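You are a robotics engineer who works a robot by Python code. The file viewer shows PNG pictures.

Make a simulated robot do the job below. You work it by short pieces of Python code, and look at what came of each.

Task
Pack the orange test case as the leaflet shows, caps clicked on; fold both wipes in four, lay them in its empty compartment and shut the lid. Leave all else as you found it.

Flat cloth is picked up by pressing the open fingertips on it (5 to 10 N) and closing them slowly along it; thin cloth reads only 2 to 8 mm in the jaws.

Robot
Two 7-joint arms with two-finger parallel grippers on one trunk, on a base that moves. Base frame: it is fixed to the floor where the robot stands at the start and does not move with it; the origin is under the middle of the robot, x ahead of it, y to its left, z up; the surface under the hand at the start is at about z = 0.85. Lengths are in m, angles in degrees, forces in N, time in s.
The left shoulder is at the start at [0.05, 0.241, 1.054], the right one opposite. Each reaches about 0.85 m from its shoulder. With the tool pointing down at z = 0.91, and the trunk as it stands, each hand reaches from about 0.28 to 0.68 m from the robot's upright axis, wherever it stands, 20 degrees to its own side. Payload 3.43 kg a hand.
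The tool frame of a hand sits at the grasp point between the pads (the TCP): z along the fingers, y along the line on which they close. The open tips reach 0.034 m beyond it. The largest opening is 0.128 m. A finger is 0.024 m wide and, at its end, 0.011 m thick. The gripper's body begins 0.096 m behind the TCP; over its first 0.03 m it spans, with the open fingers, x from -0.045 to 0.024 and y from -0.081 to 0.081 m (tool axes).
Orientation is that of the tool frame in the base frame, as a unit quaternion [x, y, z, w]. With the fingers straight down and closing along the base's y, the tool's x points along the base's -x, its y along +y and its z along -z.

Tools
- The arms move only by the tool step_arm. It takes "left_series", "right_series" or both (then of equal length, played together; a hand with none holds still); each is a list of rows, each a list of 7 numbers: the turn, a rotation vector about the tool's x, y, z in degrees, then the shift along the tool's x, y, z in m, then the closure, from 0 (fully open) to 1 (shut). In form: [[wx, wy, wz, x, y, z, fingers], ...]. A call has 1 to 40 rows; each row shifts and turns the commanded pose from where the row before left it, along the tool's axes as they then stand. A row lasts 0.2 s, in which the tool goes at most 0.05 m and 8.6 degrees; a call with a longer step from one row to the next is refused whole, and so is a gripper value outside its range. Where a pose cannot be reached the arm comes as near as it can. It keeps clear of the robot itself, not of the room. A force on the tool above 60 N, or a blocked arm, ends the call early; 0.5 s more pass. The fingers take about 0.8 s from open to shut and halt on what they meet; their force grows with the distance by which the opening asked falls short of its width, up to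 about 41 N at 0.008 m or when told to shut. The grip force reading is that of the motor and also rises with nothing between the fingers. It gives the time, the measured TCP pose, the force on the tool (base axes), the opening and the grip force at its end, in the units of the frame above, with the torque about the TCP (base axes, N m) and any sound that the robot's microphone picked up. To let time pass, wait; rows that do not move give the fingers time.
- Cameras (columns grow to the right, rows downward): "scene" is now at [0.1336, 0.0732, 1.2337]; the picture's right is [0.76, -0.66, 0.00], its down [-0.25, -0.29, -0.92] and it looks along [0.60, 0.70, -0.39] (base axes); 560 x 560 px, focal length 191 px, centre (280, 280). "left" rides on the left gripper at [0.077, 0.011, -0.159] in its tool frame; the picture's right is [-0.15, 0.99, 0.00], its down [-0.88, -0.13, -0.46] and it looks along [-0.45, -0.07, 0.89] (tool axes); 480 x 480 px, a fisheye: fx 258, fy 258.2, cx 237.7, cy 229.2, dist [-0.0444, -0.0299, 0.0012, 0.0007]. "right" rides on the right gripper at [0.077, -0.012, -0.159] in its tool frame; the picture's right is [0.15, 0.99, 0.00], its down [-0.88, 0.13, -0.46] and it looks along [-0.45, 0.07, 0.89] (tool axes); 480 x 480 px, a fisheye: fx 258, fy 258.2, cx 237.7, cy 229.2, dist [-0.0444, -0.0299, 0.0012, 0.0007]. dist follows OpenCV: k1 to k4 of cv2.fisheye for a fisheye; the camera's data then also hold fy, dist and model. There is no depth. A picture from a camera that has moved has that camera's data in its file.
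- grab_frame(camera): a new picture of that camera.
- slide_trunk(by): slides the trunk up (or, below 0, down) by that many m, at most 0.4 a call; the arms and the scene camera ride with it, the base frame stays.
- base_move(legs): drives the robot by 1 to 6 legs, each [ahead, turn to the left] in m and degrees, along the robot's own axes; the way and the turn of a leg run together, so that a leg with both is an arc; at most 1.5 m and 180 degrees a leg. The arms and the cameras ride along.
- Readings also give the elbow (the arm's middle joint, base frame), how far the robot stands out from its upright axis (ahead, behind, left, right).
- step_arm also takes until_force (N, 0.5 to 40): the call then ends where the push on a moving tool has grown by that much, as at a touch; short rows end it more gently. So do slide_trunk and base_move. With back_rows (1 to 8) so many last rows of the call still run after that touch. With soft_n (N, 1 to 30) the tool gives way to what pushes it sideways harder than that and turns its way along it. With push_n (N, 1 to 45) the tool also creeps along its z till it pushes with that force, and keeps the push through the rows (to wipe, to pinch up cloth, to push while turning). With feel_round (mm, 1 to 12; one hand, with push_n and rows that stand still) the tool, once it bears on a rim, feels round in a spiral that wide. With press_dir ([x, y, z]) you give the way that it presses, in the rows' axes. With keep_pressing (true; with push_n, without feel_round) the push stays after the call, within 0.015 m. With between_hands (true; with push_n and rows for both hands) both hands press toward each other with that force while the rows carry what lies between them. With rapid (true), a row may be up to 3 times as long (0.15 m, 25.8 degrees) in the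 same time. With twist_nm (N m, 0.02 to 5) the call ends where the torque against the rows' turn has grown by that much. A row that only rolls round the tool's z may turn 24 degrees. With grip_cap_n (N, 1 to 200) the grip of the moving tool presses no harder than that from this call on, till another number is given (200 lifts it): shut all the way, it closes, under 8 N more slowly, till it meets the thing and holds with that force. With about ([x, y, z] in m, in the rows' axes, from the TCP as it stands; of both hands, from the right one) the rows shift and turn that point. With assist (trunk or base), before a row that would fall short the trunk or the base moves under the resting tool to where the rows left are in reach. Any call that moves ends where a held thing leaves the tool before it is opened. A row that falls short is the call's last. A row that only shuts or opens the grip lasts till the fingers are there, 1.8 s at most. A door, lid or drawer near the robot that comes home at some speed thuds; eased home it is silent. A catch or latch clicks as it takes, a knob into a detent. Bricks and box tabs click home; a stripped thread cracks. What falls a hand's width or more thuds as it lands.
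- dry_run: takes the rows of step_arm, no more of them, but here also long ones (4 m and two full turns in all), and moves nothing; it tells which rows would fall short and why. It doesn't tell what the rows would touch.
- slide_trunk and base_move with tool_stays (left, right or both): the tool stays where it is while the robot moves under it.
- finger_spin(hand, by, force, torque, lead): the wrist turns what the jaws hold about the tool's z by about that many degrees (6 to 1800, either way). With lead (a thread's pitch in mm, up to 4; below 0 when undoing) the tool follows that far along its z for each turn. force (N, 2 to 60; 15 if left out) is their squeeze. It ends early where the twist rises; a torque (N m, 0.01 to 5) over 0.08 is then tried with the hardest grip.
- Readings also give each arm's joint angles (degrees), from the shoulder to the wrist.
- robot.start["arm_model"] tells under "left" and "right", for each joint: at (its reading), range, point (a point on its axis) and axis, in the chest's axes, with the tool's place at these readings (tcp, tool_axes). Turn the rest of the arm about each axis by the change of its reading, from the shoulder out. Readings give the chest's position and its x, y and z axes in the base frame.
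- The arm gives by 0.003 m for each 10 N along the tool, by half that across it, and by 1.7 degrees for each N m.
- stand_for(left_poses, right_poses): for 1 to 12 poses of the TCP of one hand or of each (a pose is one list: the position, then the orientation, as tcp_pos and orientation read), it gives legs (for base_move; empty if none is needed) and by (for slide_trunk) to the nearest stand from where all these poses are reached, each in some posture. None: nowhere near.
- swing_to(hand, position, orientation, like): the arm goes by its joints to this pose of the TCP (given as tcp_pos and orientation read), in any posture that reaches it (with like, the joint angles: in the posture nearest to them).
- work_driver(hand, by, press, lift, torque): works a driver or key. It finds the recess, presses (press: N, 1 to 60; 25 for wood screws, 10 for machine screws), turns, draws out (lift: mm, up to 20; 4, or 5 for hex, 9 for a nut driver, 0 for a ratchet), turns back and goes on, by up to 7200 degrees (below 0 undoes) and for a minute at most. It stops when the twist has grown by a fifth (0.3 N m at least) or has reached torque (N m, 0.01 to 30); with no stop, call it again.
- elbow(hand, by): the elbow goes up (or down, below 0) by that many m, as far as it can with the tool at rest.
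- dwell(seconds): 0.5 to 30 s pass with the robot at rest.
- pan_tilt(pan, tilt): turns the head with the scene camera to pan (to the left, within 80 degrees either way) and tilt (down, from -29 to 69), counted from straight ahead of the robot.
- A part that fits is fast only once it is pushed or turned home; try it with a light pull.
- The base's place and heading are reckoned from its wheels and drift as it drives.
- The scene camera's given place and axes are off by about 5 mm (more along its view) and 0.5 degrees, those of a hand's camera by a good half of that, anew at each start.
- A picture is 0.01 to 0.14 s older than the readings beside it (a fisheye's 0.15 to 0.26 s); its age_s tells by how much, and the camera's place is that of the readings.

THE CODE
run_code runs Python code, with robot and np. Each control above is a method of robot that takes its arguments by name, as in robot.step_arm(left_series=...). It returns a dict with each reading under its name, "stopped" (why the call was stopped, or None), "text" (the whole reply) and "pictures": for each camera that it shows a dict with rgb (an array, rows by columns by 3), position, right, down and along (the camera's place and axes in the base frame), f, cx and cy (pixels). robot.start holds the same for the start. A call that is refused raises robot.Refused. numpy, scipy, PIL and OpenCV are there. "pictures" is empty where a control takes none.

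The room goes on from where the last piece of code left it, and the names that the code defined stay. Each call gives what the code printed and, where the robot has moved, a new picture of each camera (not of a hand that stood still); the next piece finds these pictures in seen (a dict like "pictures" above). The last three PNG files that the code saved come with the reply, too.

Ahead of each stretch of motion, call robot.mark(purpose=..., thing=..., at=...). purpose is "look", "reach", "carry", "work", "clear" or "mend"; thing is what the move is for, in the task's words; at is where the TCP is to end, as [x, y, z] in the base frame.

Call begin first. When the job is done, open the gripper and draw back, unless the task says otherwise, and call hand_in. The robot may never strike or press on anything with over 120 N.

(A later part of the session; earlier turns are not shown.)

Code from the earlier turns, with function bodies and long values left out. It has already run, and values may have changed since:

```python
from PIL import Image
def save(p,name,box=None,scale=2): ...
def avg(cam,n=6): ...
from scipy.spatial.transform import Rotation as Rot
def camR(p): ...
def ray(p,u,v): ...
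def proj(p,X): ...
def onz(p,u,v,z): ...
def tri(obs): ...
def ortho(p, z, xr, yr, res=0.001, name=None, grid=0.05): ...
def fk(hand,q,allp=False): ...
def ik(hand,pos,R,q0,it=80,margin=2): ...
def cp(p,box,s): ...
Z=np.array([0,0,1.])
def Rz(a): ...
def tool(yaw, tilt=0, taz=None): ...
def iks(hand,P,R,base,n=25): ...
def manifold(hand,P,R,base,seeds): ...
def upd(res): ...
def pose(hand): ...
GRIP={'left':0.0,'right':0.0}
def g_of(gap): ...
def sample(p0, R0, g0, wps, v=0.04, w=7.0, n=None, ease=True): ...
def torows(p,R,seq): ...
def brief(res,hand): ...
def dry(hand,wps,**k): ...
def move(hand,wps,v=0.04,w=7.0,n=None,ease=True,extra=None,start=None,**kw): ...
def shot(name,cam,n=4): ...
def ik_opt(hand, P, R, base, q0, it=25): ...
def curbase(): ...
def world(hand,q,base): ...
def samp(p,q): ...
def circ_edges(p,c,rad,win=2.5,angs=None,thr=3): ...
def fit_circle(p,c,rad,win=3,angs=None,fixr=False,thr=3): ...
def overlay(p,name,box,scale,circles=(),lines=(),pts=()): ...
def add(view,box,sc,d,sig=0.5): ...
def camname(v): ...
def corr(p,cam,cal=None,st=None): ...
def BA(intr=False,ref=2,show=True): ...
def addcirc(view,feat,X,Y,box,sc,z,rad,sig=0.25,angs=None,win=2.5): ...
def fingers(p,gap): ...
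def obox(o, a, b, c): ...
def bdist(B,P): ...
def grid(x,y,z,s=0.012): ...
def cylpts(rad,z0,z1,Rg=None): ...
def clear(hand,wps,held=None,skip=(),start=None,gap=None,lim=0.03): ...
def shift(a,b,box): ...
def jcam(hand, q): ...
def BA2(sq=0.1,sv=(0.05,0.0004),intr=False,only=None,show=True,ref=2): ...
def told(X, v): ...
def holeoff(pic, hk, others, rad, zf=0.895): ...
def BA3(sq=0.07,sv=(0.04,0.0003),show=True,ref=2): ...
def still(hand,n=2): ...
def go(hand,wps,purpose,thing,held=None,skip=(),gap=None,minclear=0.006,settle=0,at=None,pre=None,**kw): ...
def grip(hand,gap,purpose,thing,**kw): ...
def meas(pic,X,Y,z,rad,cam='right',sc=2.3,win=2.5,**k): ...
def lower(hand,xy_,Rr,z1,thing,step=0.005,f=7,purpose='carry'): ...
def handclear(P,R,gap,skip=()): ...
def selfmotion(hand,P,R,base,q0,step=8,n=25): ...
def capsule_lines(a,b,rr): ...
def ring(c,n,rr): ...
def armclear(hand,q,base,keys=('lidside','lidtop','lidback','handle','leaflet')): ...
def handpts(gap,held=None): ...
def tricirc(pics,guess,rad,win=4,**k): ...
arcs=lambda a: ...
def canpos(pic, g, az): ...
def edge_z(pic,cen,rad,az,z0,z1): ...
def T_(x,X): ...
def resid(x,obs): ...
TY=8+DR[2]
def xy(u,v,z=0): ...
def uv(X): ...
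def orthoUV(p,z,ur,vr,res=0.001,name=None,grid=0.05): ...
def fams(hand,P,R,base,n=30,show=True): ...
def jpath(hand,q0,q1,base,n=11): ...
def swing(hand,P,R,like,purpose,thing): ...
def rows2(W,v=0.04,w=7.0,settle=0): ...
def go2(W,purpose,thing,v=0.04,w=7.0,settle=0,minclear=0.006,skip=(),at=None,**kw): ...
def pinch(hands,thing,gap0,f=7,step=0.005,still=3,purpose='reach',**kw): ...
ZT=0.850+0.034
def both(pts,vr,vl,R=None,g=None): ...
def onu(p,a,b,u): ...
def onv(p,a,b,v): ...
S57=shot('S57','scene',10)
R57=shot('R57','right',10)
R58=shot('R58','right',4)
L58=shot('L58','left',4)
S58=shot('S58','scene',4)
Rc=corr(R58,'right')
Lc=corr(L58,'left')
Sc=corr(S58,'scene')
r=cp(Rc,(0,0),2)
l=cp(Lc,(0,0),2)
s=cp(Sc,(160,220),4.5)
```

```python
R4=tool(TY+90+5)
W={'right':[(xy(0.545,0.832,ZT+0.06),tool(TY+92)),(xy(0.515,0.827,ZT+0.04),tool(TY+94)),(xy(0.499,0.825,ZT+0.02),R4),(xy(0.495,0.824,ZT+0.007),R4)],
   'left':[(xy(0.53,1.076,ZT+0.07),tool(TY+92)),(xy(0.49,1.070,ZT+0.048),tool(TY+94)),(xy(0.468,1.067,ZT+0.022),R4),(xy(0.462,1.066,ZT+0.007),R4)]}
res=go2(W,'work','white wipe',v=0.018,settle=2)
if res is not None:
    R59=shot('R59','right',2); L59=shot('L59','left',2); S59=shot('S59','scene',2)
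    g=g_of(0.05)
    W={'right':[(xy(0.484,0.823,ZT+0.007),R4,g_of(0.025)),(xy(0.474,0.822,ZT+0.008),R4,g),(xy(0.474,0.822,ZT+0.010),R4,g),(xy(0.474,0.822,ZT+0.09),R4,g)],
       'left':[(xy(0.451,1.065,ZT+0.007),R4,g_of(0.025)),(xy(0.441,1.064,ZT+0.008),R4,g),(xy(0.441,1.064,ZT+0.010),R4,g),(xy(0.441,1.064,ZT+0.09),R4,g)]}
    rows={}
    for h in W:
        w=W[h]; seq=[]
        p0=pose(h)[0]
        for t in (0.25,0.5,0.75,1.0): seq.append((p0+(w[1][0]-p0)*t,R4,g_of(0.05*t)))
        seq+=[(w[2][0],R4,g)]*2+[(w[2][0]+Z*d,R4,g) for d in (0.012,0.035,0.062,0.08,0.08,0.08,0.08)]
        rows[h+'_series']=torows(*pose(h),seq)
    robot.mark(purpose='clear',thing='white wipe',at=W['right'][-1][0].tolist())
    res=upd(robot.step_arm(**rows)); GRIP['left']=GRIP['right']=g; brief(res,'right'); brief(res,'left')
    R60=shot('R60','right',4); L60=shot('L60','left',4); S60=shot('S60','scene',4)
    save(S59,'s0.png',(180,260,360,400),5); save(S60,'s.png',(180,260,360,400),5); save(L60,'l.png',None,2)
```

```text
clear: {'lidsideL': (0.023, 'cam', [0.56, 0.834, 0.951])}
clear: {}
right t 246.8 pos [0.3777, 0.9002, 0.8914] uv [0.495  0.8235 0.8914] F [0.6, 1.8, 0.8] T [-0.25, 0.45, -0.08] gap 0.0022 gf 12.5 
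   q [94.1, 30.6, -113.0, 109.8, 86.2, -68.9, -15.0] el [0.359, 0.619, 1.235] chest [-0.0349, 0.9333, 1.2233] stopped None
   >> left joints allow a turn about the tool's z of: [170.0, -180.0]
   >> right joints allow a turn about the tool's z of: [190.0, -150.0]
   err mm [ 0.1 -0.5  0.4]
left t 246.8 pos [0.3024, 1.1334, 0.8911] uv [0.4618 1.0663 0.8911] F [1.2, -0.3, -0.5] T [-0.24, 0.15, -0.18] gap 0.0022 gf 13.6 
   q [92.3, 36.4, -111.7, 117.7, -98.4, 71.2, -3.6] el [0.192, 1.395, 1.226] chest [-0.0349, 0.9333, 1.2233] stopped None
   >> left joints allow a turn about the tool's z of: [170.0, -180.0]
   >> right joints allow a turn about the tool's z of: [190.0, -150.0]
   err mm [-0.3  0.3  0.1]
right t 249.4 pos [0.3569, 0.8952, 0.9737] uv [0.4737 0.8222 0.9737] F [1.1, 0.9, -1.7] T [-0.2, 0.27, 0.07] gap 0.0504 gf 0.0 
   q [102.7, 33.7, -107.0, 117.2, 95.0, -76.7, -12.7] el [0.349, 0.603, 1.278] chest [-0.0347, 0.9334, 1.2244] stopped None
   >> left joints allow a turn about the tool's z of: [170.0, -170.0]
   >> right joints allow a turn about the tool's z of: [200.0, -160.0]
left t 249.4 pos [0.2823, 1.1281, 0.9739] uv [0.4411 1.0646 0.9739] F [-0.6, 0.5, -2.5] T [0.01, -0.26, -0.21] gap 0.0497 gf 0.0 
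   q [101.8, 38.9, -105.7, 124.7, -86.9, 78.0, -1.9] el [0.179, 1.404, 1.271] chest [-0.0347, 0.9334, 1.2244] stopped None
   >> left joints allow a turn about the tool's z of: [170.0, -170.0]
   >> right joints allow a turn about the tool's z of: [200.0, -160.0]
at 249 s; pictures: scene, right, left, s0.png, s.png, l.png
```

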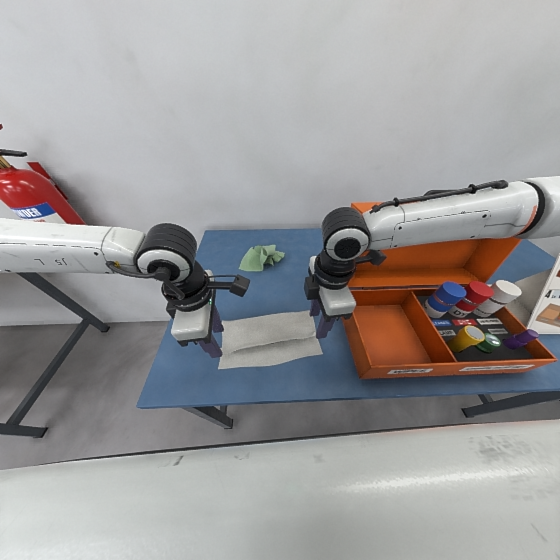

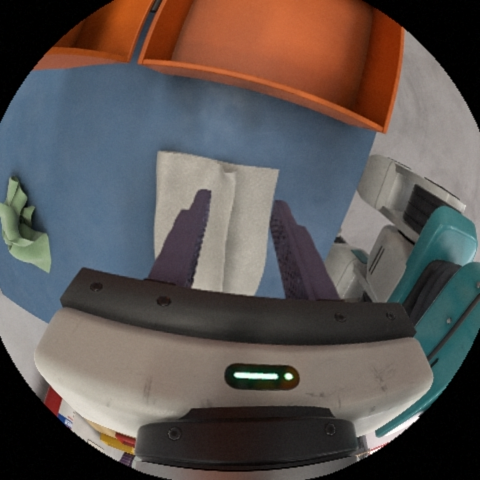

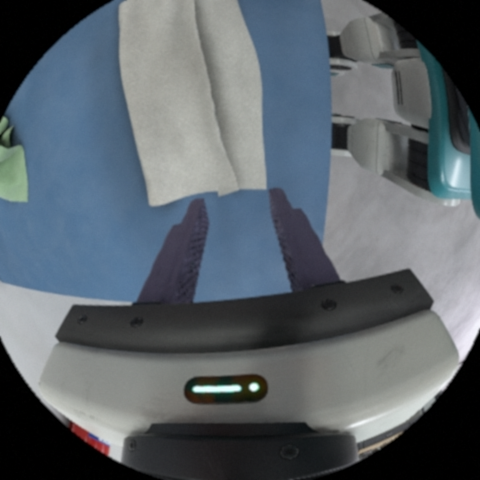

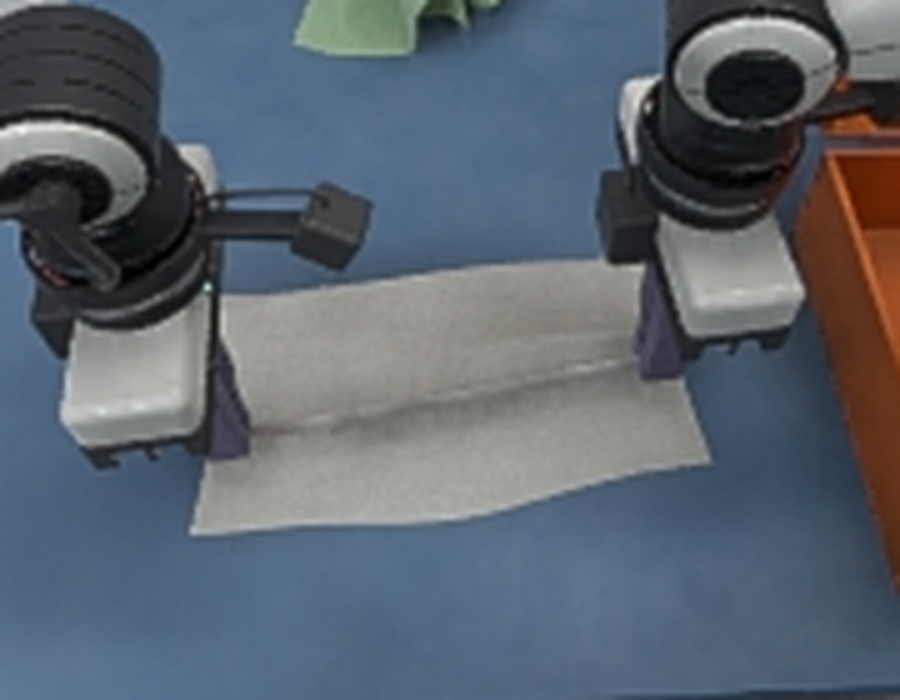

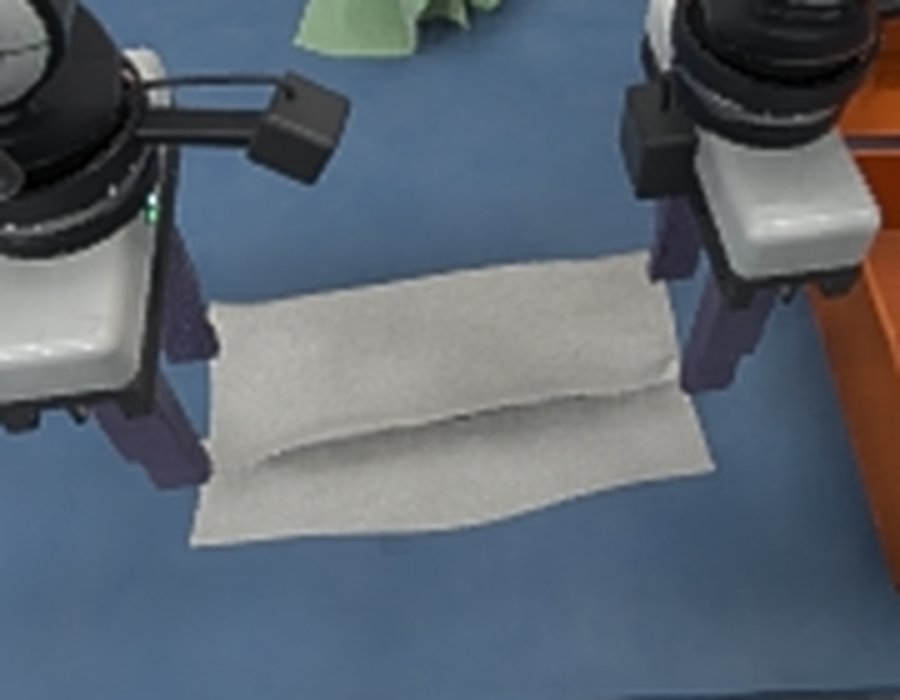

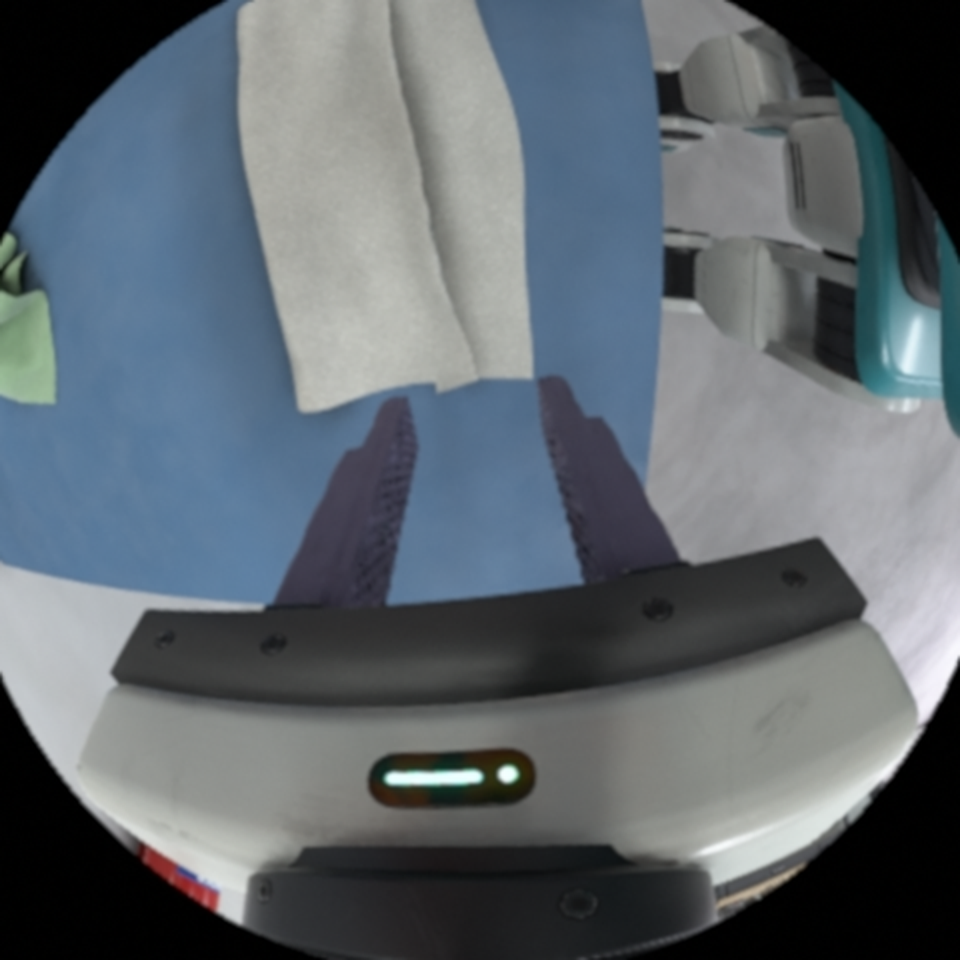

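```python
R60=shot('R60','right',10); L60=shot('L60','left',10); S60=shot('S60','scene',10)
save(R60,'r.png',(150,135,290,275),7); save(L60,'l.png',(135,80,285,230),6.5)
Rc=corr(R60,'right'); Lc=corr(L60,'left'); Sc=corr(S60,'scene')
I=[orthoUV(p,0.854,(0.38,0.61),(0.77,1.12),0.0004) for p in (Sc,Rc,Lc)]
J=Image.new('RGB',(I[0].width,I[0].height*3)); [J.paste(x,(0,i*I[0].height)) for i,x in enumerate(I)]; J.save('o.png')
```

```text
at 249 s; pictures: r.png, l.png, o.png
```

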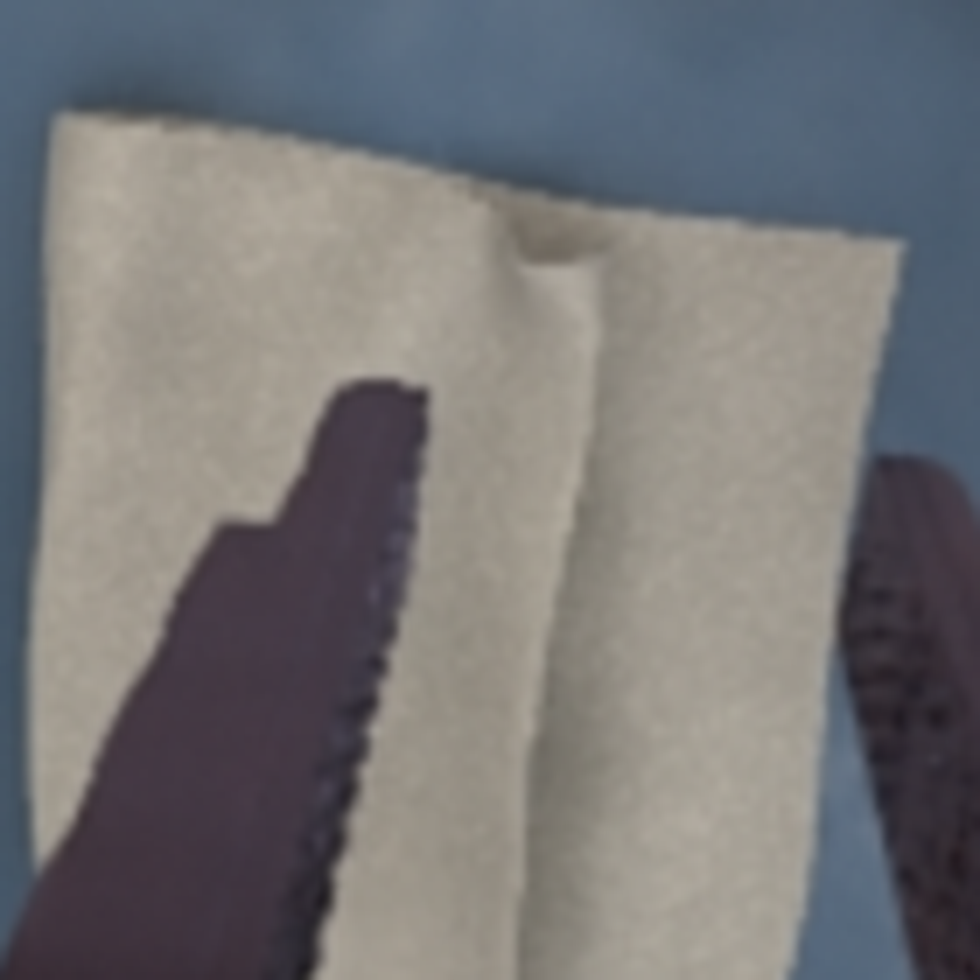

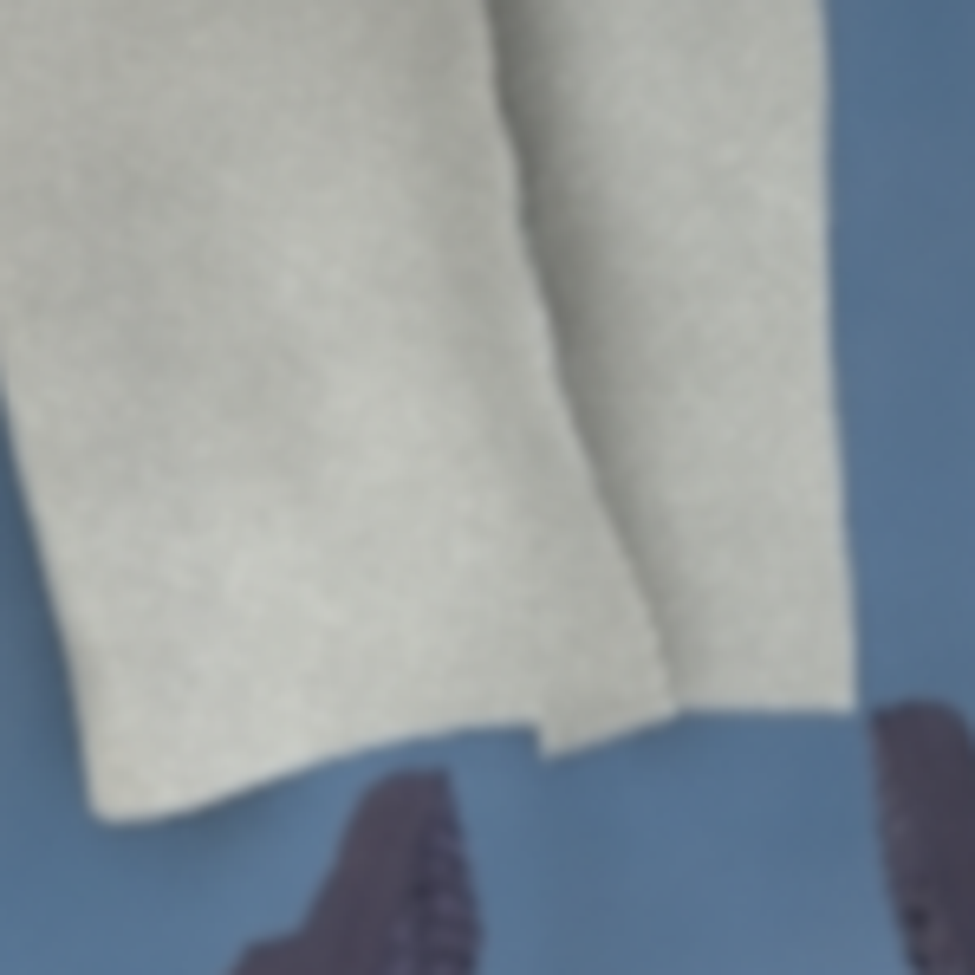

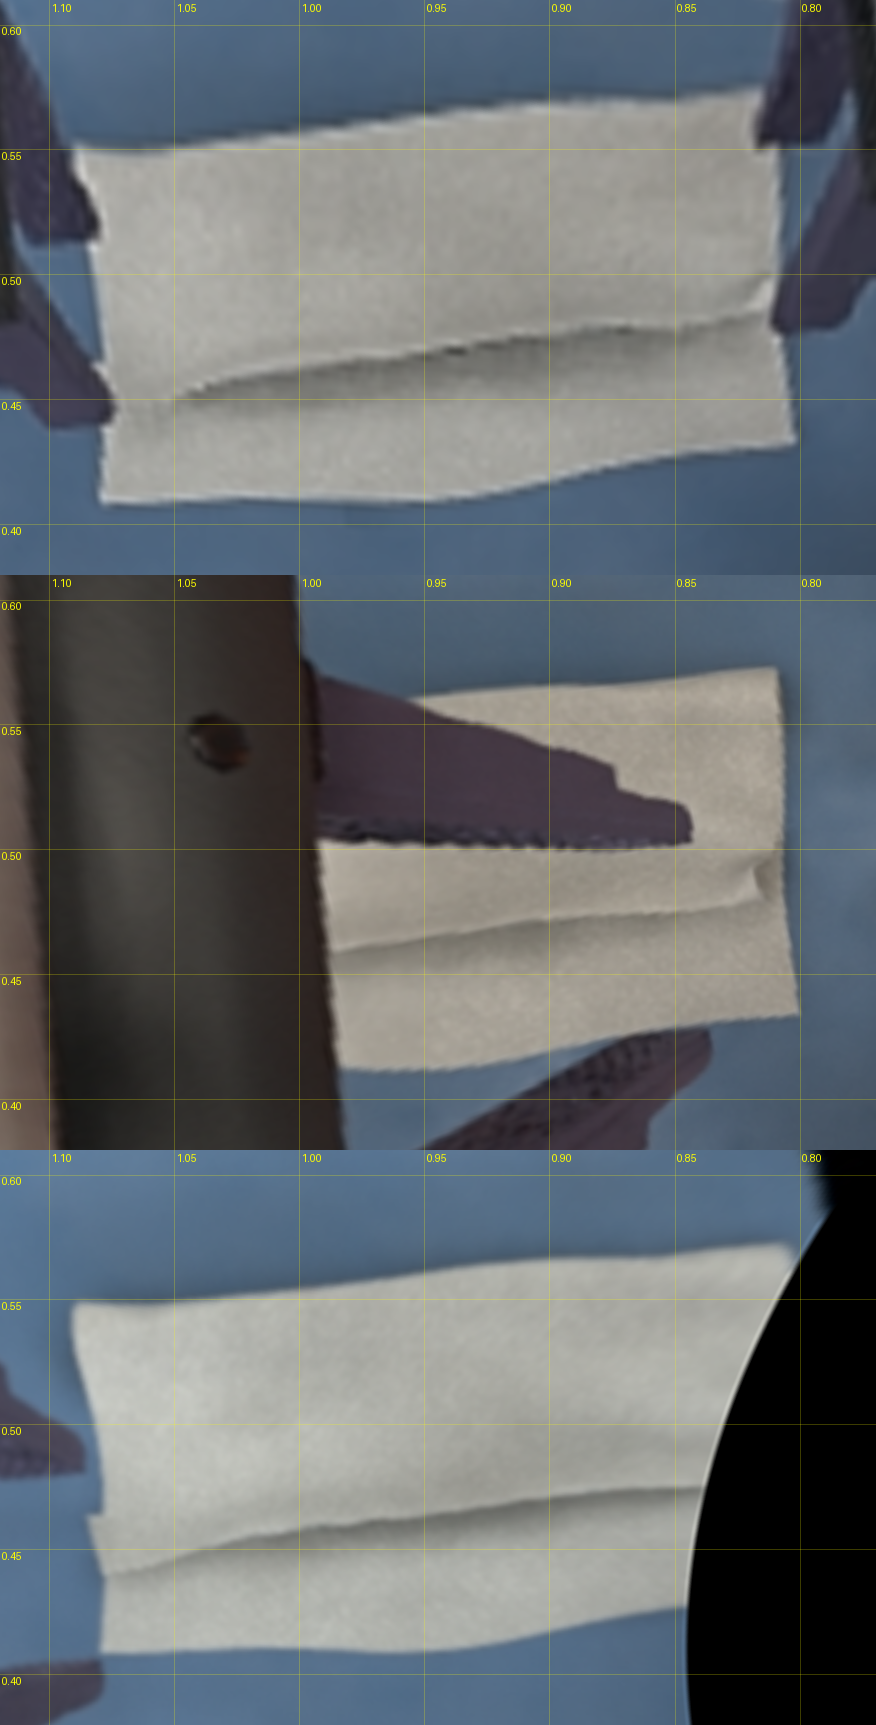

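```python
def lean(R,deg,az):
    # lean the hand's body toward base azimuth az
    ax=np.array([-np.sin(np.radians(az)),np.cos(np.radians(az)),0]); return Rot.from_rotvec(ax*np.radians(deg)).as_matrix()@R
def tipto(u,v,h,R): return xy(u,v,0.850+h)-0.034*R[:,2]
RR=lean(lean(tool(TY+94),4,TY+4),4,TY+94); RL=lean(tool(TY+94),4,TY+4)
print(RR[:,2],RL[:,2])
g=g_of(0.03)
W={'right':[(tipto(0.545,0.830,0.05,RR),RR,g),(tipto(0.560,0.830,0.025,RR),RR,g),(tipto(0.560,0.830,0.008,RR),RR,g)],
   'left':[(tipto(0.522,1.071,0.05,RL),RL,g),(tipto(0.537,1.071,0.025,RL),RL,g),(tipto(0.537,1.071,0.008,RL),RL,g)]}
res=go2(W,'mend','white wipe',v=0.025,settle=2)
if res is not None:
    R61=shot('R61','right',4); L61=shot('L61','left',4)
    save(R61,'r.png',(160,120,330,290),5.5); save(L61,'l.png',(160,120,330,290),5.5)
```

```text
[-0.05070252 -0.08448377 -0.99513403] [-0.06765485 -0.01699372 -0.99756405]
clear: {'lidsideL': (0.019, 'cam', [0.562, 0.833, 0.892])}
clear: {}
right t 251.3 pos [0.4417, 0.9209, 0.8919] uv [0.5617 0.8327 0.8919] F [1.4, 1.3, 1.0] T [-0.39, 0.45, 0.12] gap 0.0313 gf 0.1 
   q [91.8, 21.0, -110.4, 87.4, 94.6, -75.9, -28.2] el [0.369, 0.6711, 1.226] chest [-0.0346, 0.9333, 1.2241] stopped None
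   >> left joints allow a turn about the tool's z of: [140.0, -190.0]
   >> right joints allow a turn about the tool's z of: [200.0, -140.0]
   err mm [-0.5  0.   0.1]
left t 251.3 pos [0.3782, 1.1519, 0.8917] uv [0.5397 1.0712 0.8917] F [0.3, 1.7, 0.0] T [-0.23, 0.09, -0.09] gap 0.0295 gf 0.0 
   q [90.2, 31.3, -107.9, 95.9, -87.8, 74.1, -22.8] el [0.211, 1.374, 1.219] chest [-0.0346, 0.9333, 1.2241] stopped None
   >> left joints allow a turn about the tool's z of: [140.0, -190.0]
   >> right joints allow a turn about the tool's z of: [200.0, -140.0]
   err mm [ 0.3  0.1 -0.2]
at 251 s; pictures: scene, right, left, r.png, l.png
```

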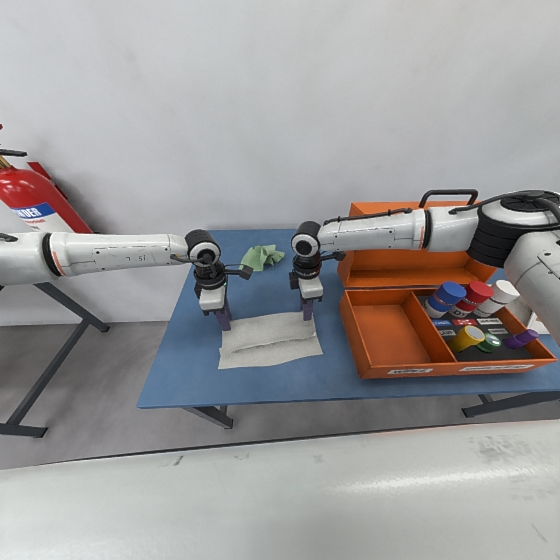

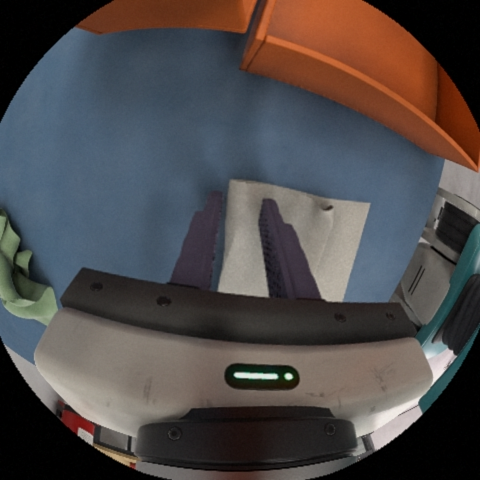

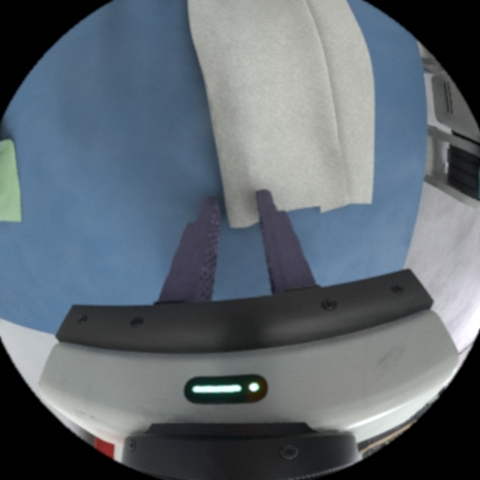

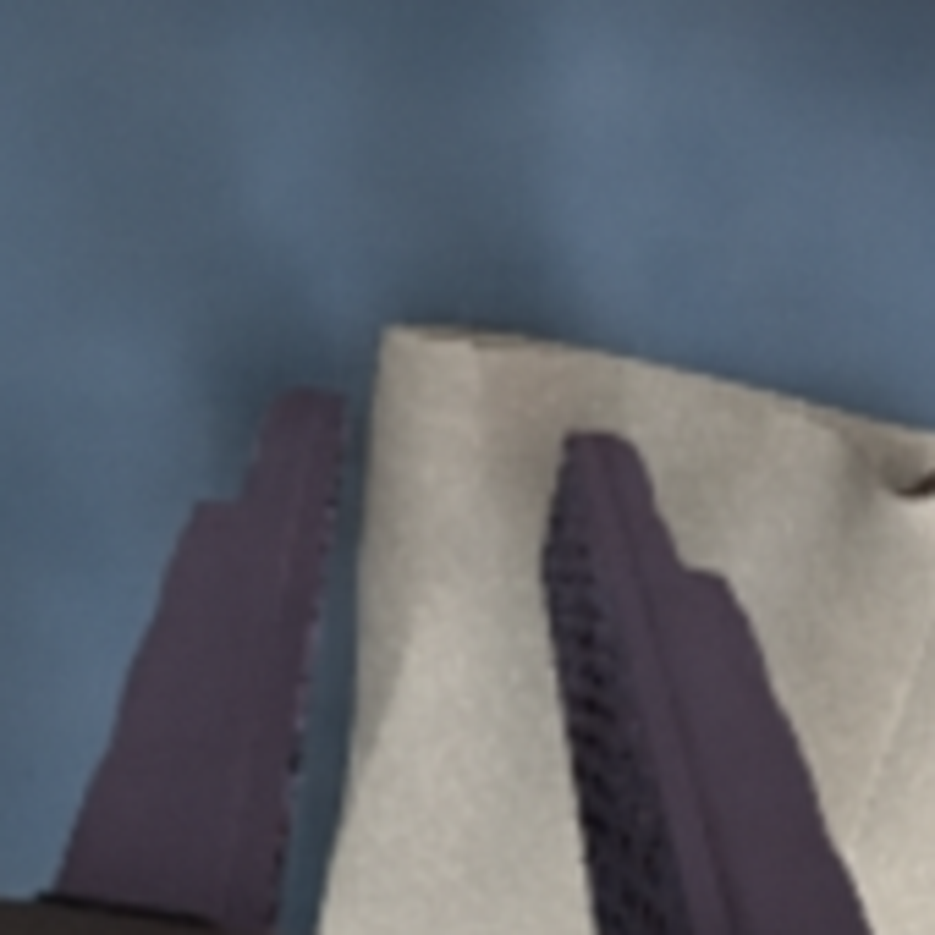

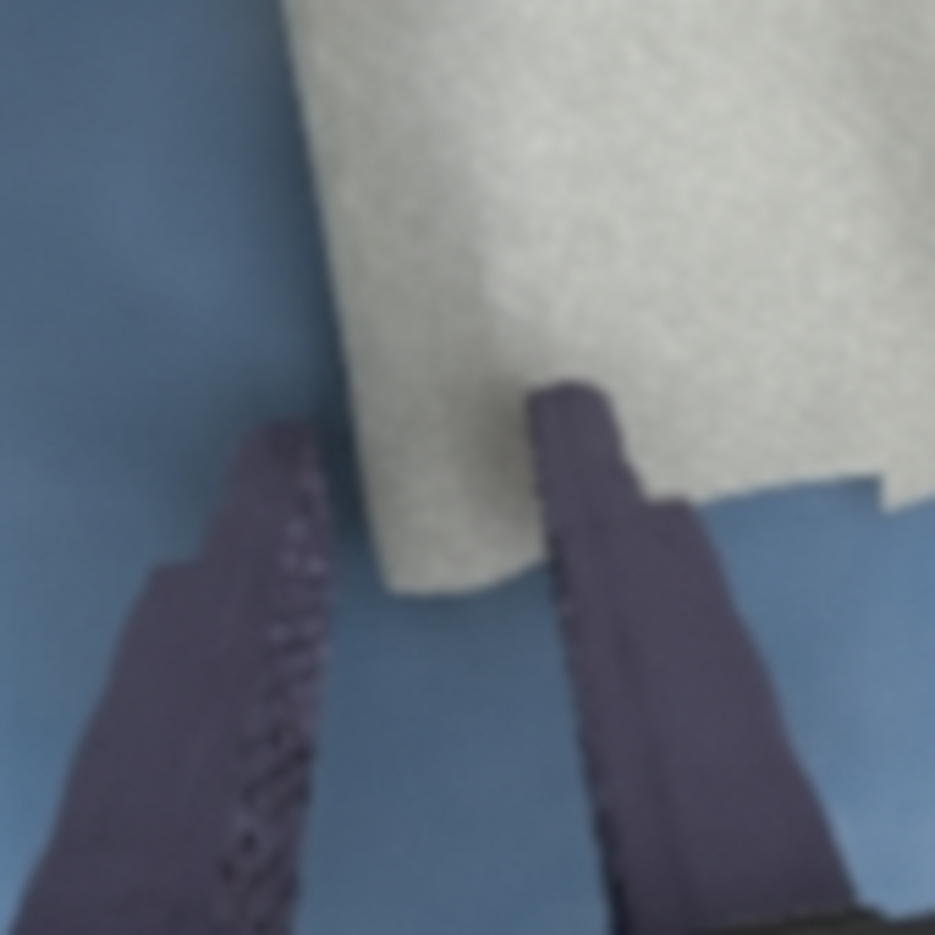

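```python
pinch(('right','left'),'white wipe',0.03,f=5,step=0.007,still=3,purpose='mend')
R62=shot('R62','right',4); L62=shot('L62','left',4); S62=shot('S62','scene',4)
save(R62,'r.png',(170,120,390,300),4.5); save(L62,'l.png',(170,90,390,270),4.5); save(S62,'s.png',(180,260,360,400),5)
```

```text
right t 259.7 pos [0.442, 0.9211, 0.8862] uv [0.562  0.8328 0.8862] F [2.8, 1.1, 5.2] T [-0.26, 0.62, 0.15] gap 0.0072 gf 7.1 
   q [91.0, 21.1, -110.3, 87.2, 93.6, -75.3, -28.1] el [0.369, 0.67, 1.222] chest [-0.0353, 0.9332, 1.2241] stopped None
   >> left joints allow a turn about the tool's z of: [140.0, -190.0]
   >> right joints allow a turn about the tool's z of: [200.0, -140.0]
left t 259.7 pos [0.3774, 1.1516, 0.8884] uv [0.5388 1.0711 0.8884] F [2.6, 0.5, 4.4] T [-0.34, 0.54, -0.13] gap 0.0025 gf 16.2 
   q [89.7, 31.3, -107.9, 95.8, -88.1, 73.8, -22.9] el [0.21, 1.374, 1.216] chest [-0.0353, 0.9332, 1.2241] stopped None
   >> left joints allow a turn about the tool's z of: [140.0, -190.0]
   >> right joints allow a turn about the tool's z of: [200.0, -140.0]
at 260 s; pictures: scene, right, left, r.png, l.png, s.png
```

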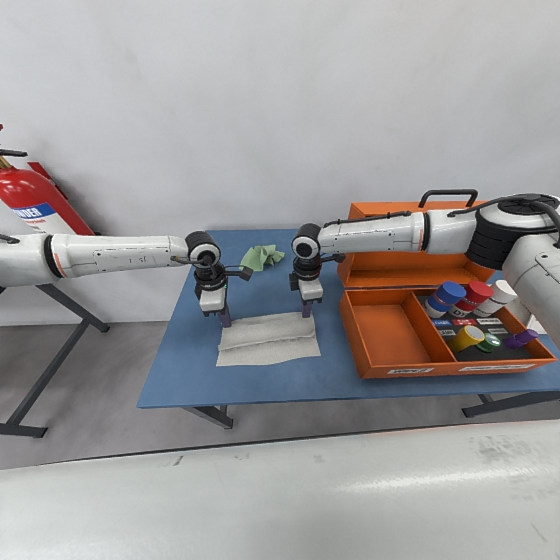

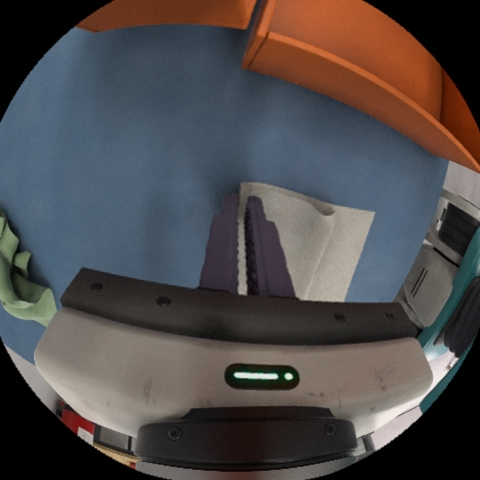

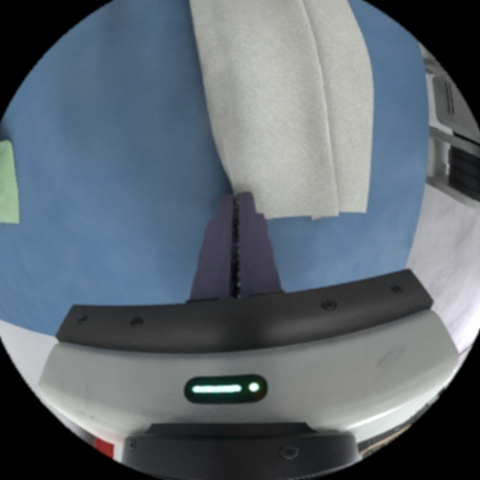

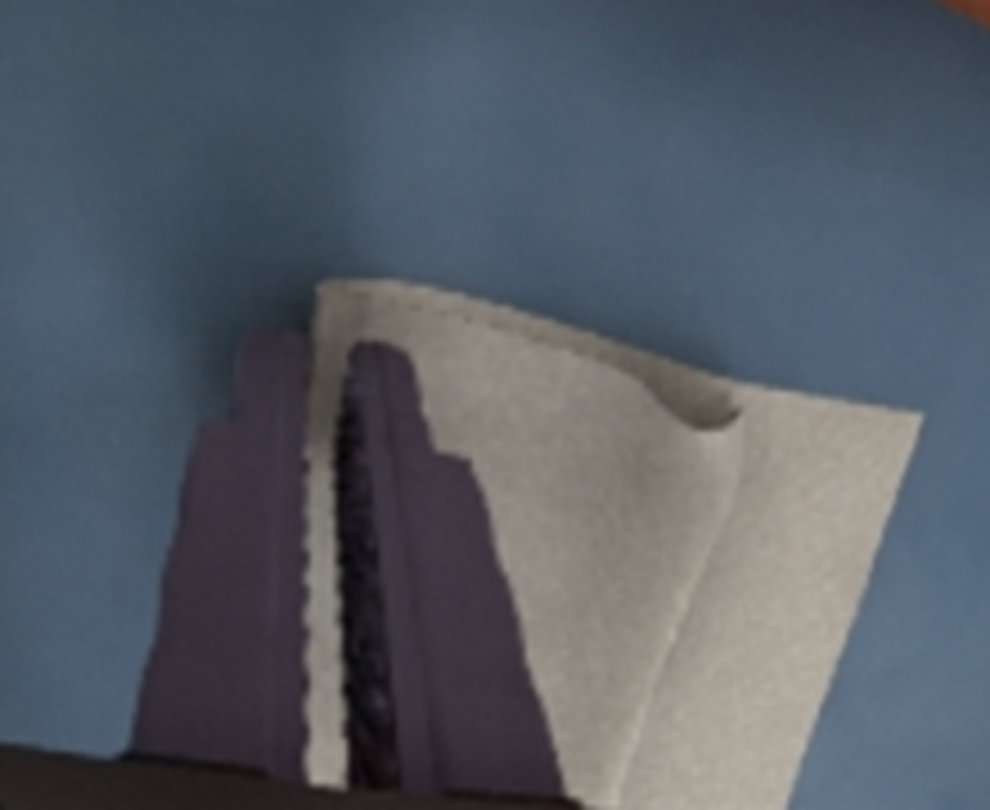

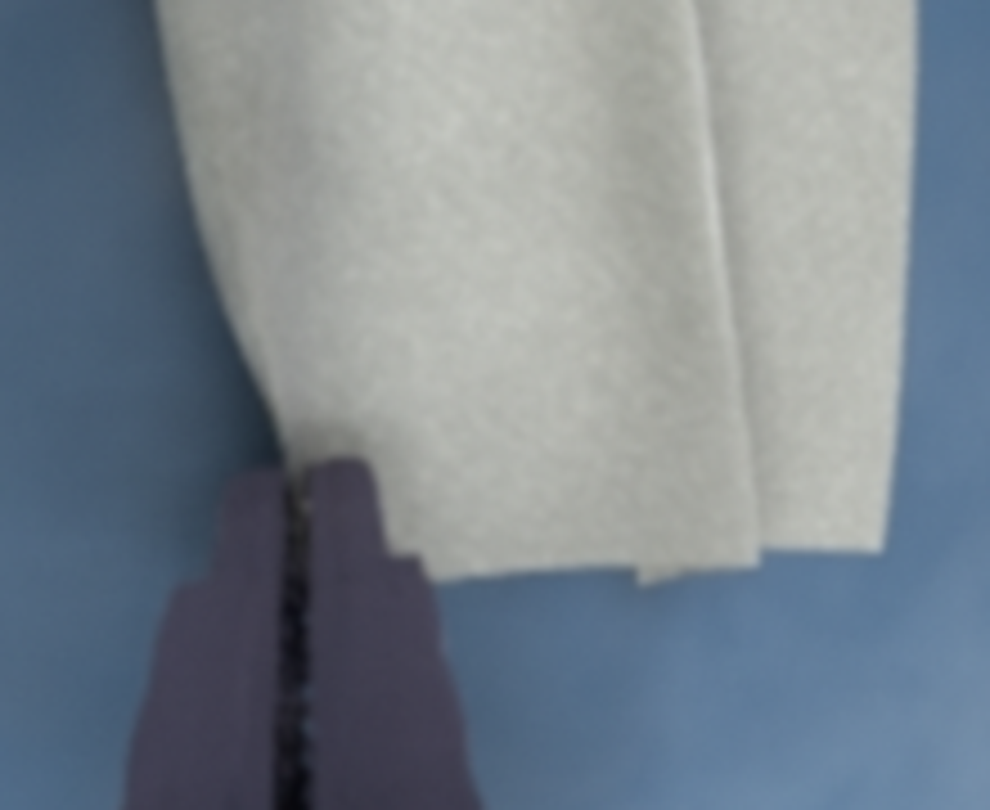

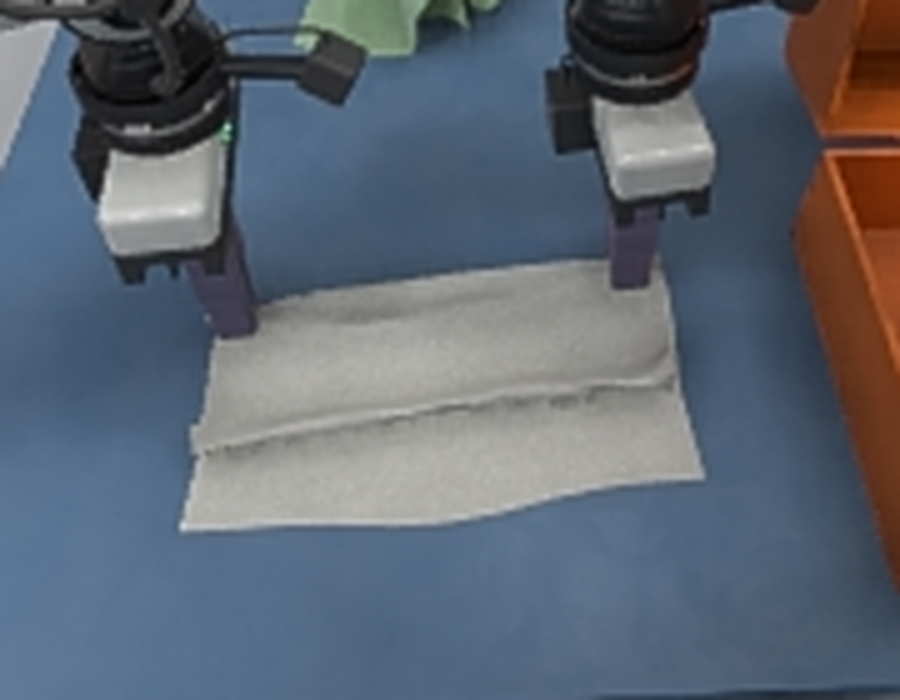

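```python
r=robot.grab_frame(camera='right'); print(r.keys()); print(r['text'][:900])
R62=shot('R62','right',6); save(R62,'r.png',(205,165,295,255),10)
```

```text
dict_keys(['stopped', 'text', 'taken', 'pictures'])
taken
at 260 s; pictures: r.png
```

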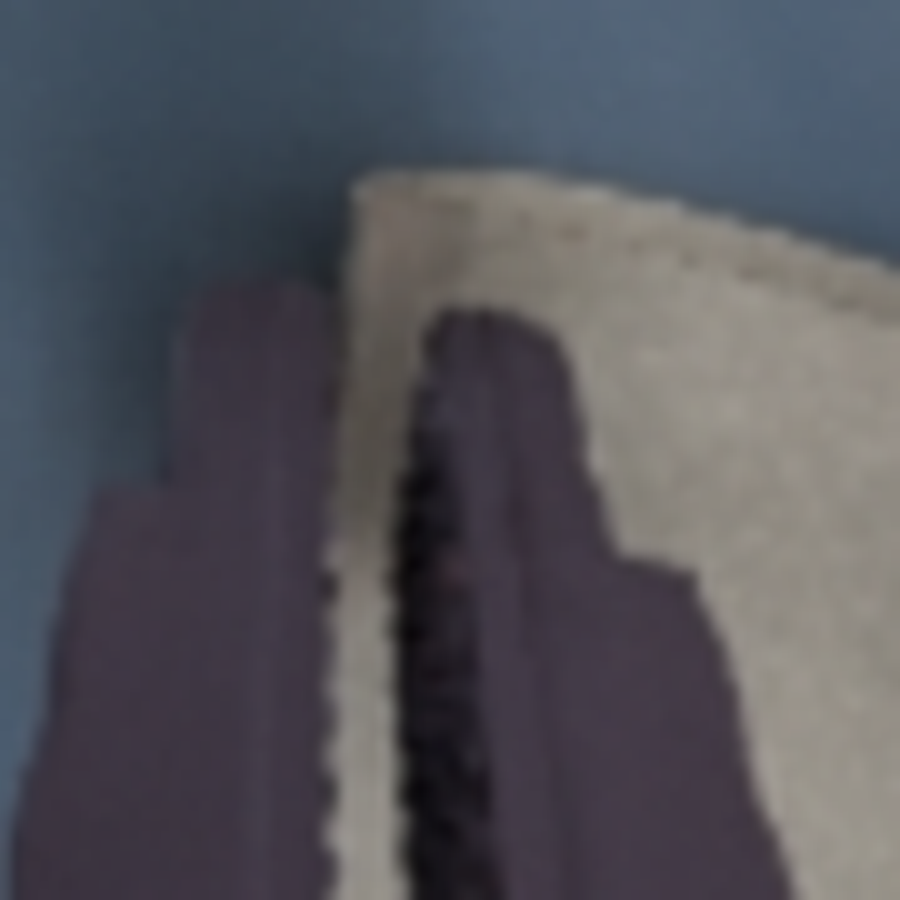

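```python
robot.mark(purpose='mend',thing='white wipe',at=pose('right')[0].tolist())
res=upd(robot.step_arm(right_series=[[0,0,0,0,0,-0.0012,1.0],[0,0,0,0,0,0,1.0]],grip_cap_n=200)); brief(res,'right'); print(res['text'])
R62=shot('R62','right',4); save(R62,'r.png',(205,165,295,255),10)
```

```text
right t 260.2 pos [0.4423, 0.921, 0.8864] uv [0.5623 0.8327 0.8864] F [2.2, 1.3, 1.9] T [-0.06, 0.71, 0.1] gap 0.0065 gf 4.5 
   q [91.0, 21.1, -110.2, 87.2, 93.7, -75.4, -28.2] el [0.369, 0.67, 1.222] chest [-0.0352, 0.9332, 1.224] stopped None
   >> right joints allow a turn about the tool's z of: [200.0, -140.0]
clock: 260.2
left_tcp_pos: [0.3774, 1.1516, 0.8884]
left_orientation: [0.79, -0.612, -0.023, 0.028]
left_ft_force: [2.8, 0.5, 4.0]
left_torque: [-0.35, 0.54, -0.13]
left_finger_gap: 0.0025
left_grip_force: 16.6
left_joint angles: [89.7, 31.3, -107.9, 95.8, -88.1, 73.8, -22.9]
left_elbow: [0.21, 1.374, 1.216]
right_tcp_pos: [0.4423, 0.921, 0.8864]
right_orientation: [0.789, -0.613, 0.006, 0.046]
right_ft_force: [2.2, 1.3, 1.9]
right_torque: [-0.06, 0.71, 0.1]
right_finger_gap: 0.0065
right_grip_force: 4.5
right_joint angles: [91.0, 21.1, -110.2, 87.2, 93.7, -75.4, -28.2]
right_elbow: [0.369, 0.67, 1.222]
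right joints allow a turn about the tool's z of: [200.0, -140.0]
trunk travel left (down, up): [-0.395, 0.006]
robot x, y, heading: [-0.0338, 0.9308, 10.8]
stands out: [0.54, 0.28, 0.45, 0.4]
chest position: [-0.0352, 0.9332, 1.224]
chest axes: [[0.9816, 0.1908, 0.0006], [-0.1908, 0.9816, 0.0], [-0.0006, -0.0001, 1.0]]
head pan, tilt: [-4.1, 48.0]
at 260 s; pictures: scene, r.png
```

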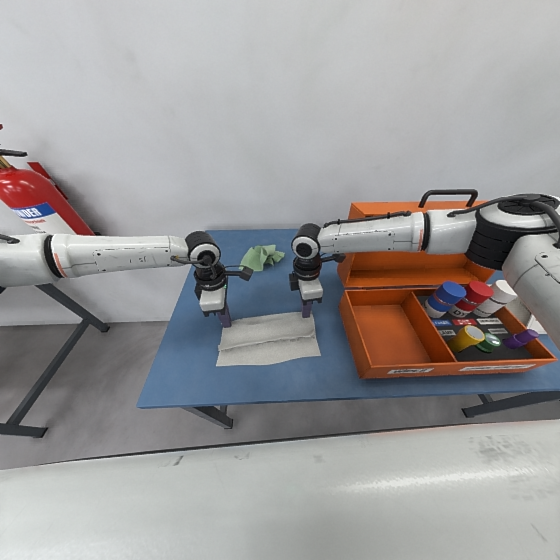

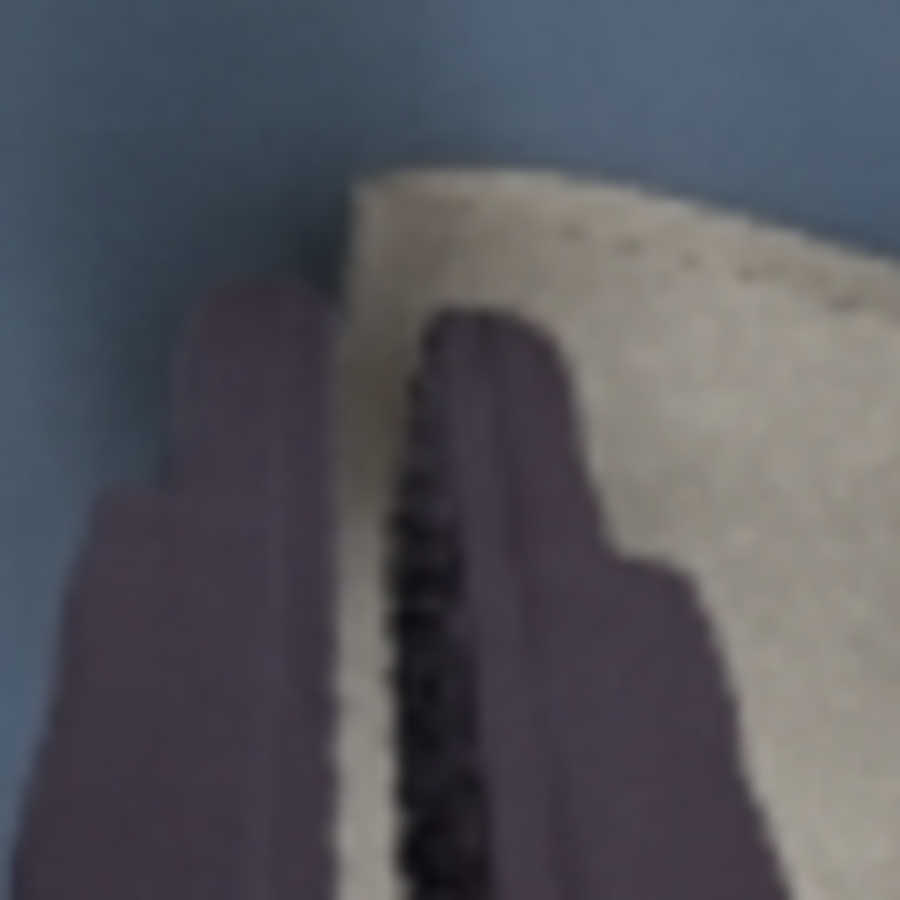

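```python
res=upd(robot.step_arm(right_series=[[0,0,0,0,0,0,g_of(0.012)],[0,0,0,0,0,0,1.0]])); brief(res,'right')
R62=shot('R62','right',4); save(R62,'r.png',(205,165,295,255),10)
```

```text
right t 262.4 pos [0.4428, 0.9208, 0.8865] uv [0.5627 0.8324 0.8865] F [1.0, 0.3, -1.4] T [-0.17, 0.35, 0.05] gap 0.0018 gf 41.2 
   q [90.9, 21.1, -110.1, 87.0, 93.7, -75.5, -28.3] el [0.369, 0.67, 1.222] chest [-0.0351, 0.9331, 1.2241] stopped None
   >> right joints allow a turn about the tool's z of: [200.0, -140.0]
at 262 s; pictures: scene, right, r.png
```

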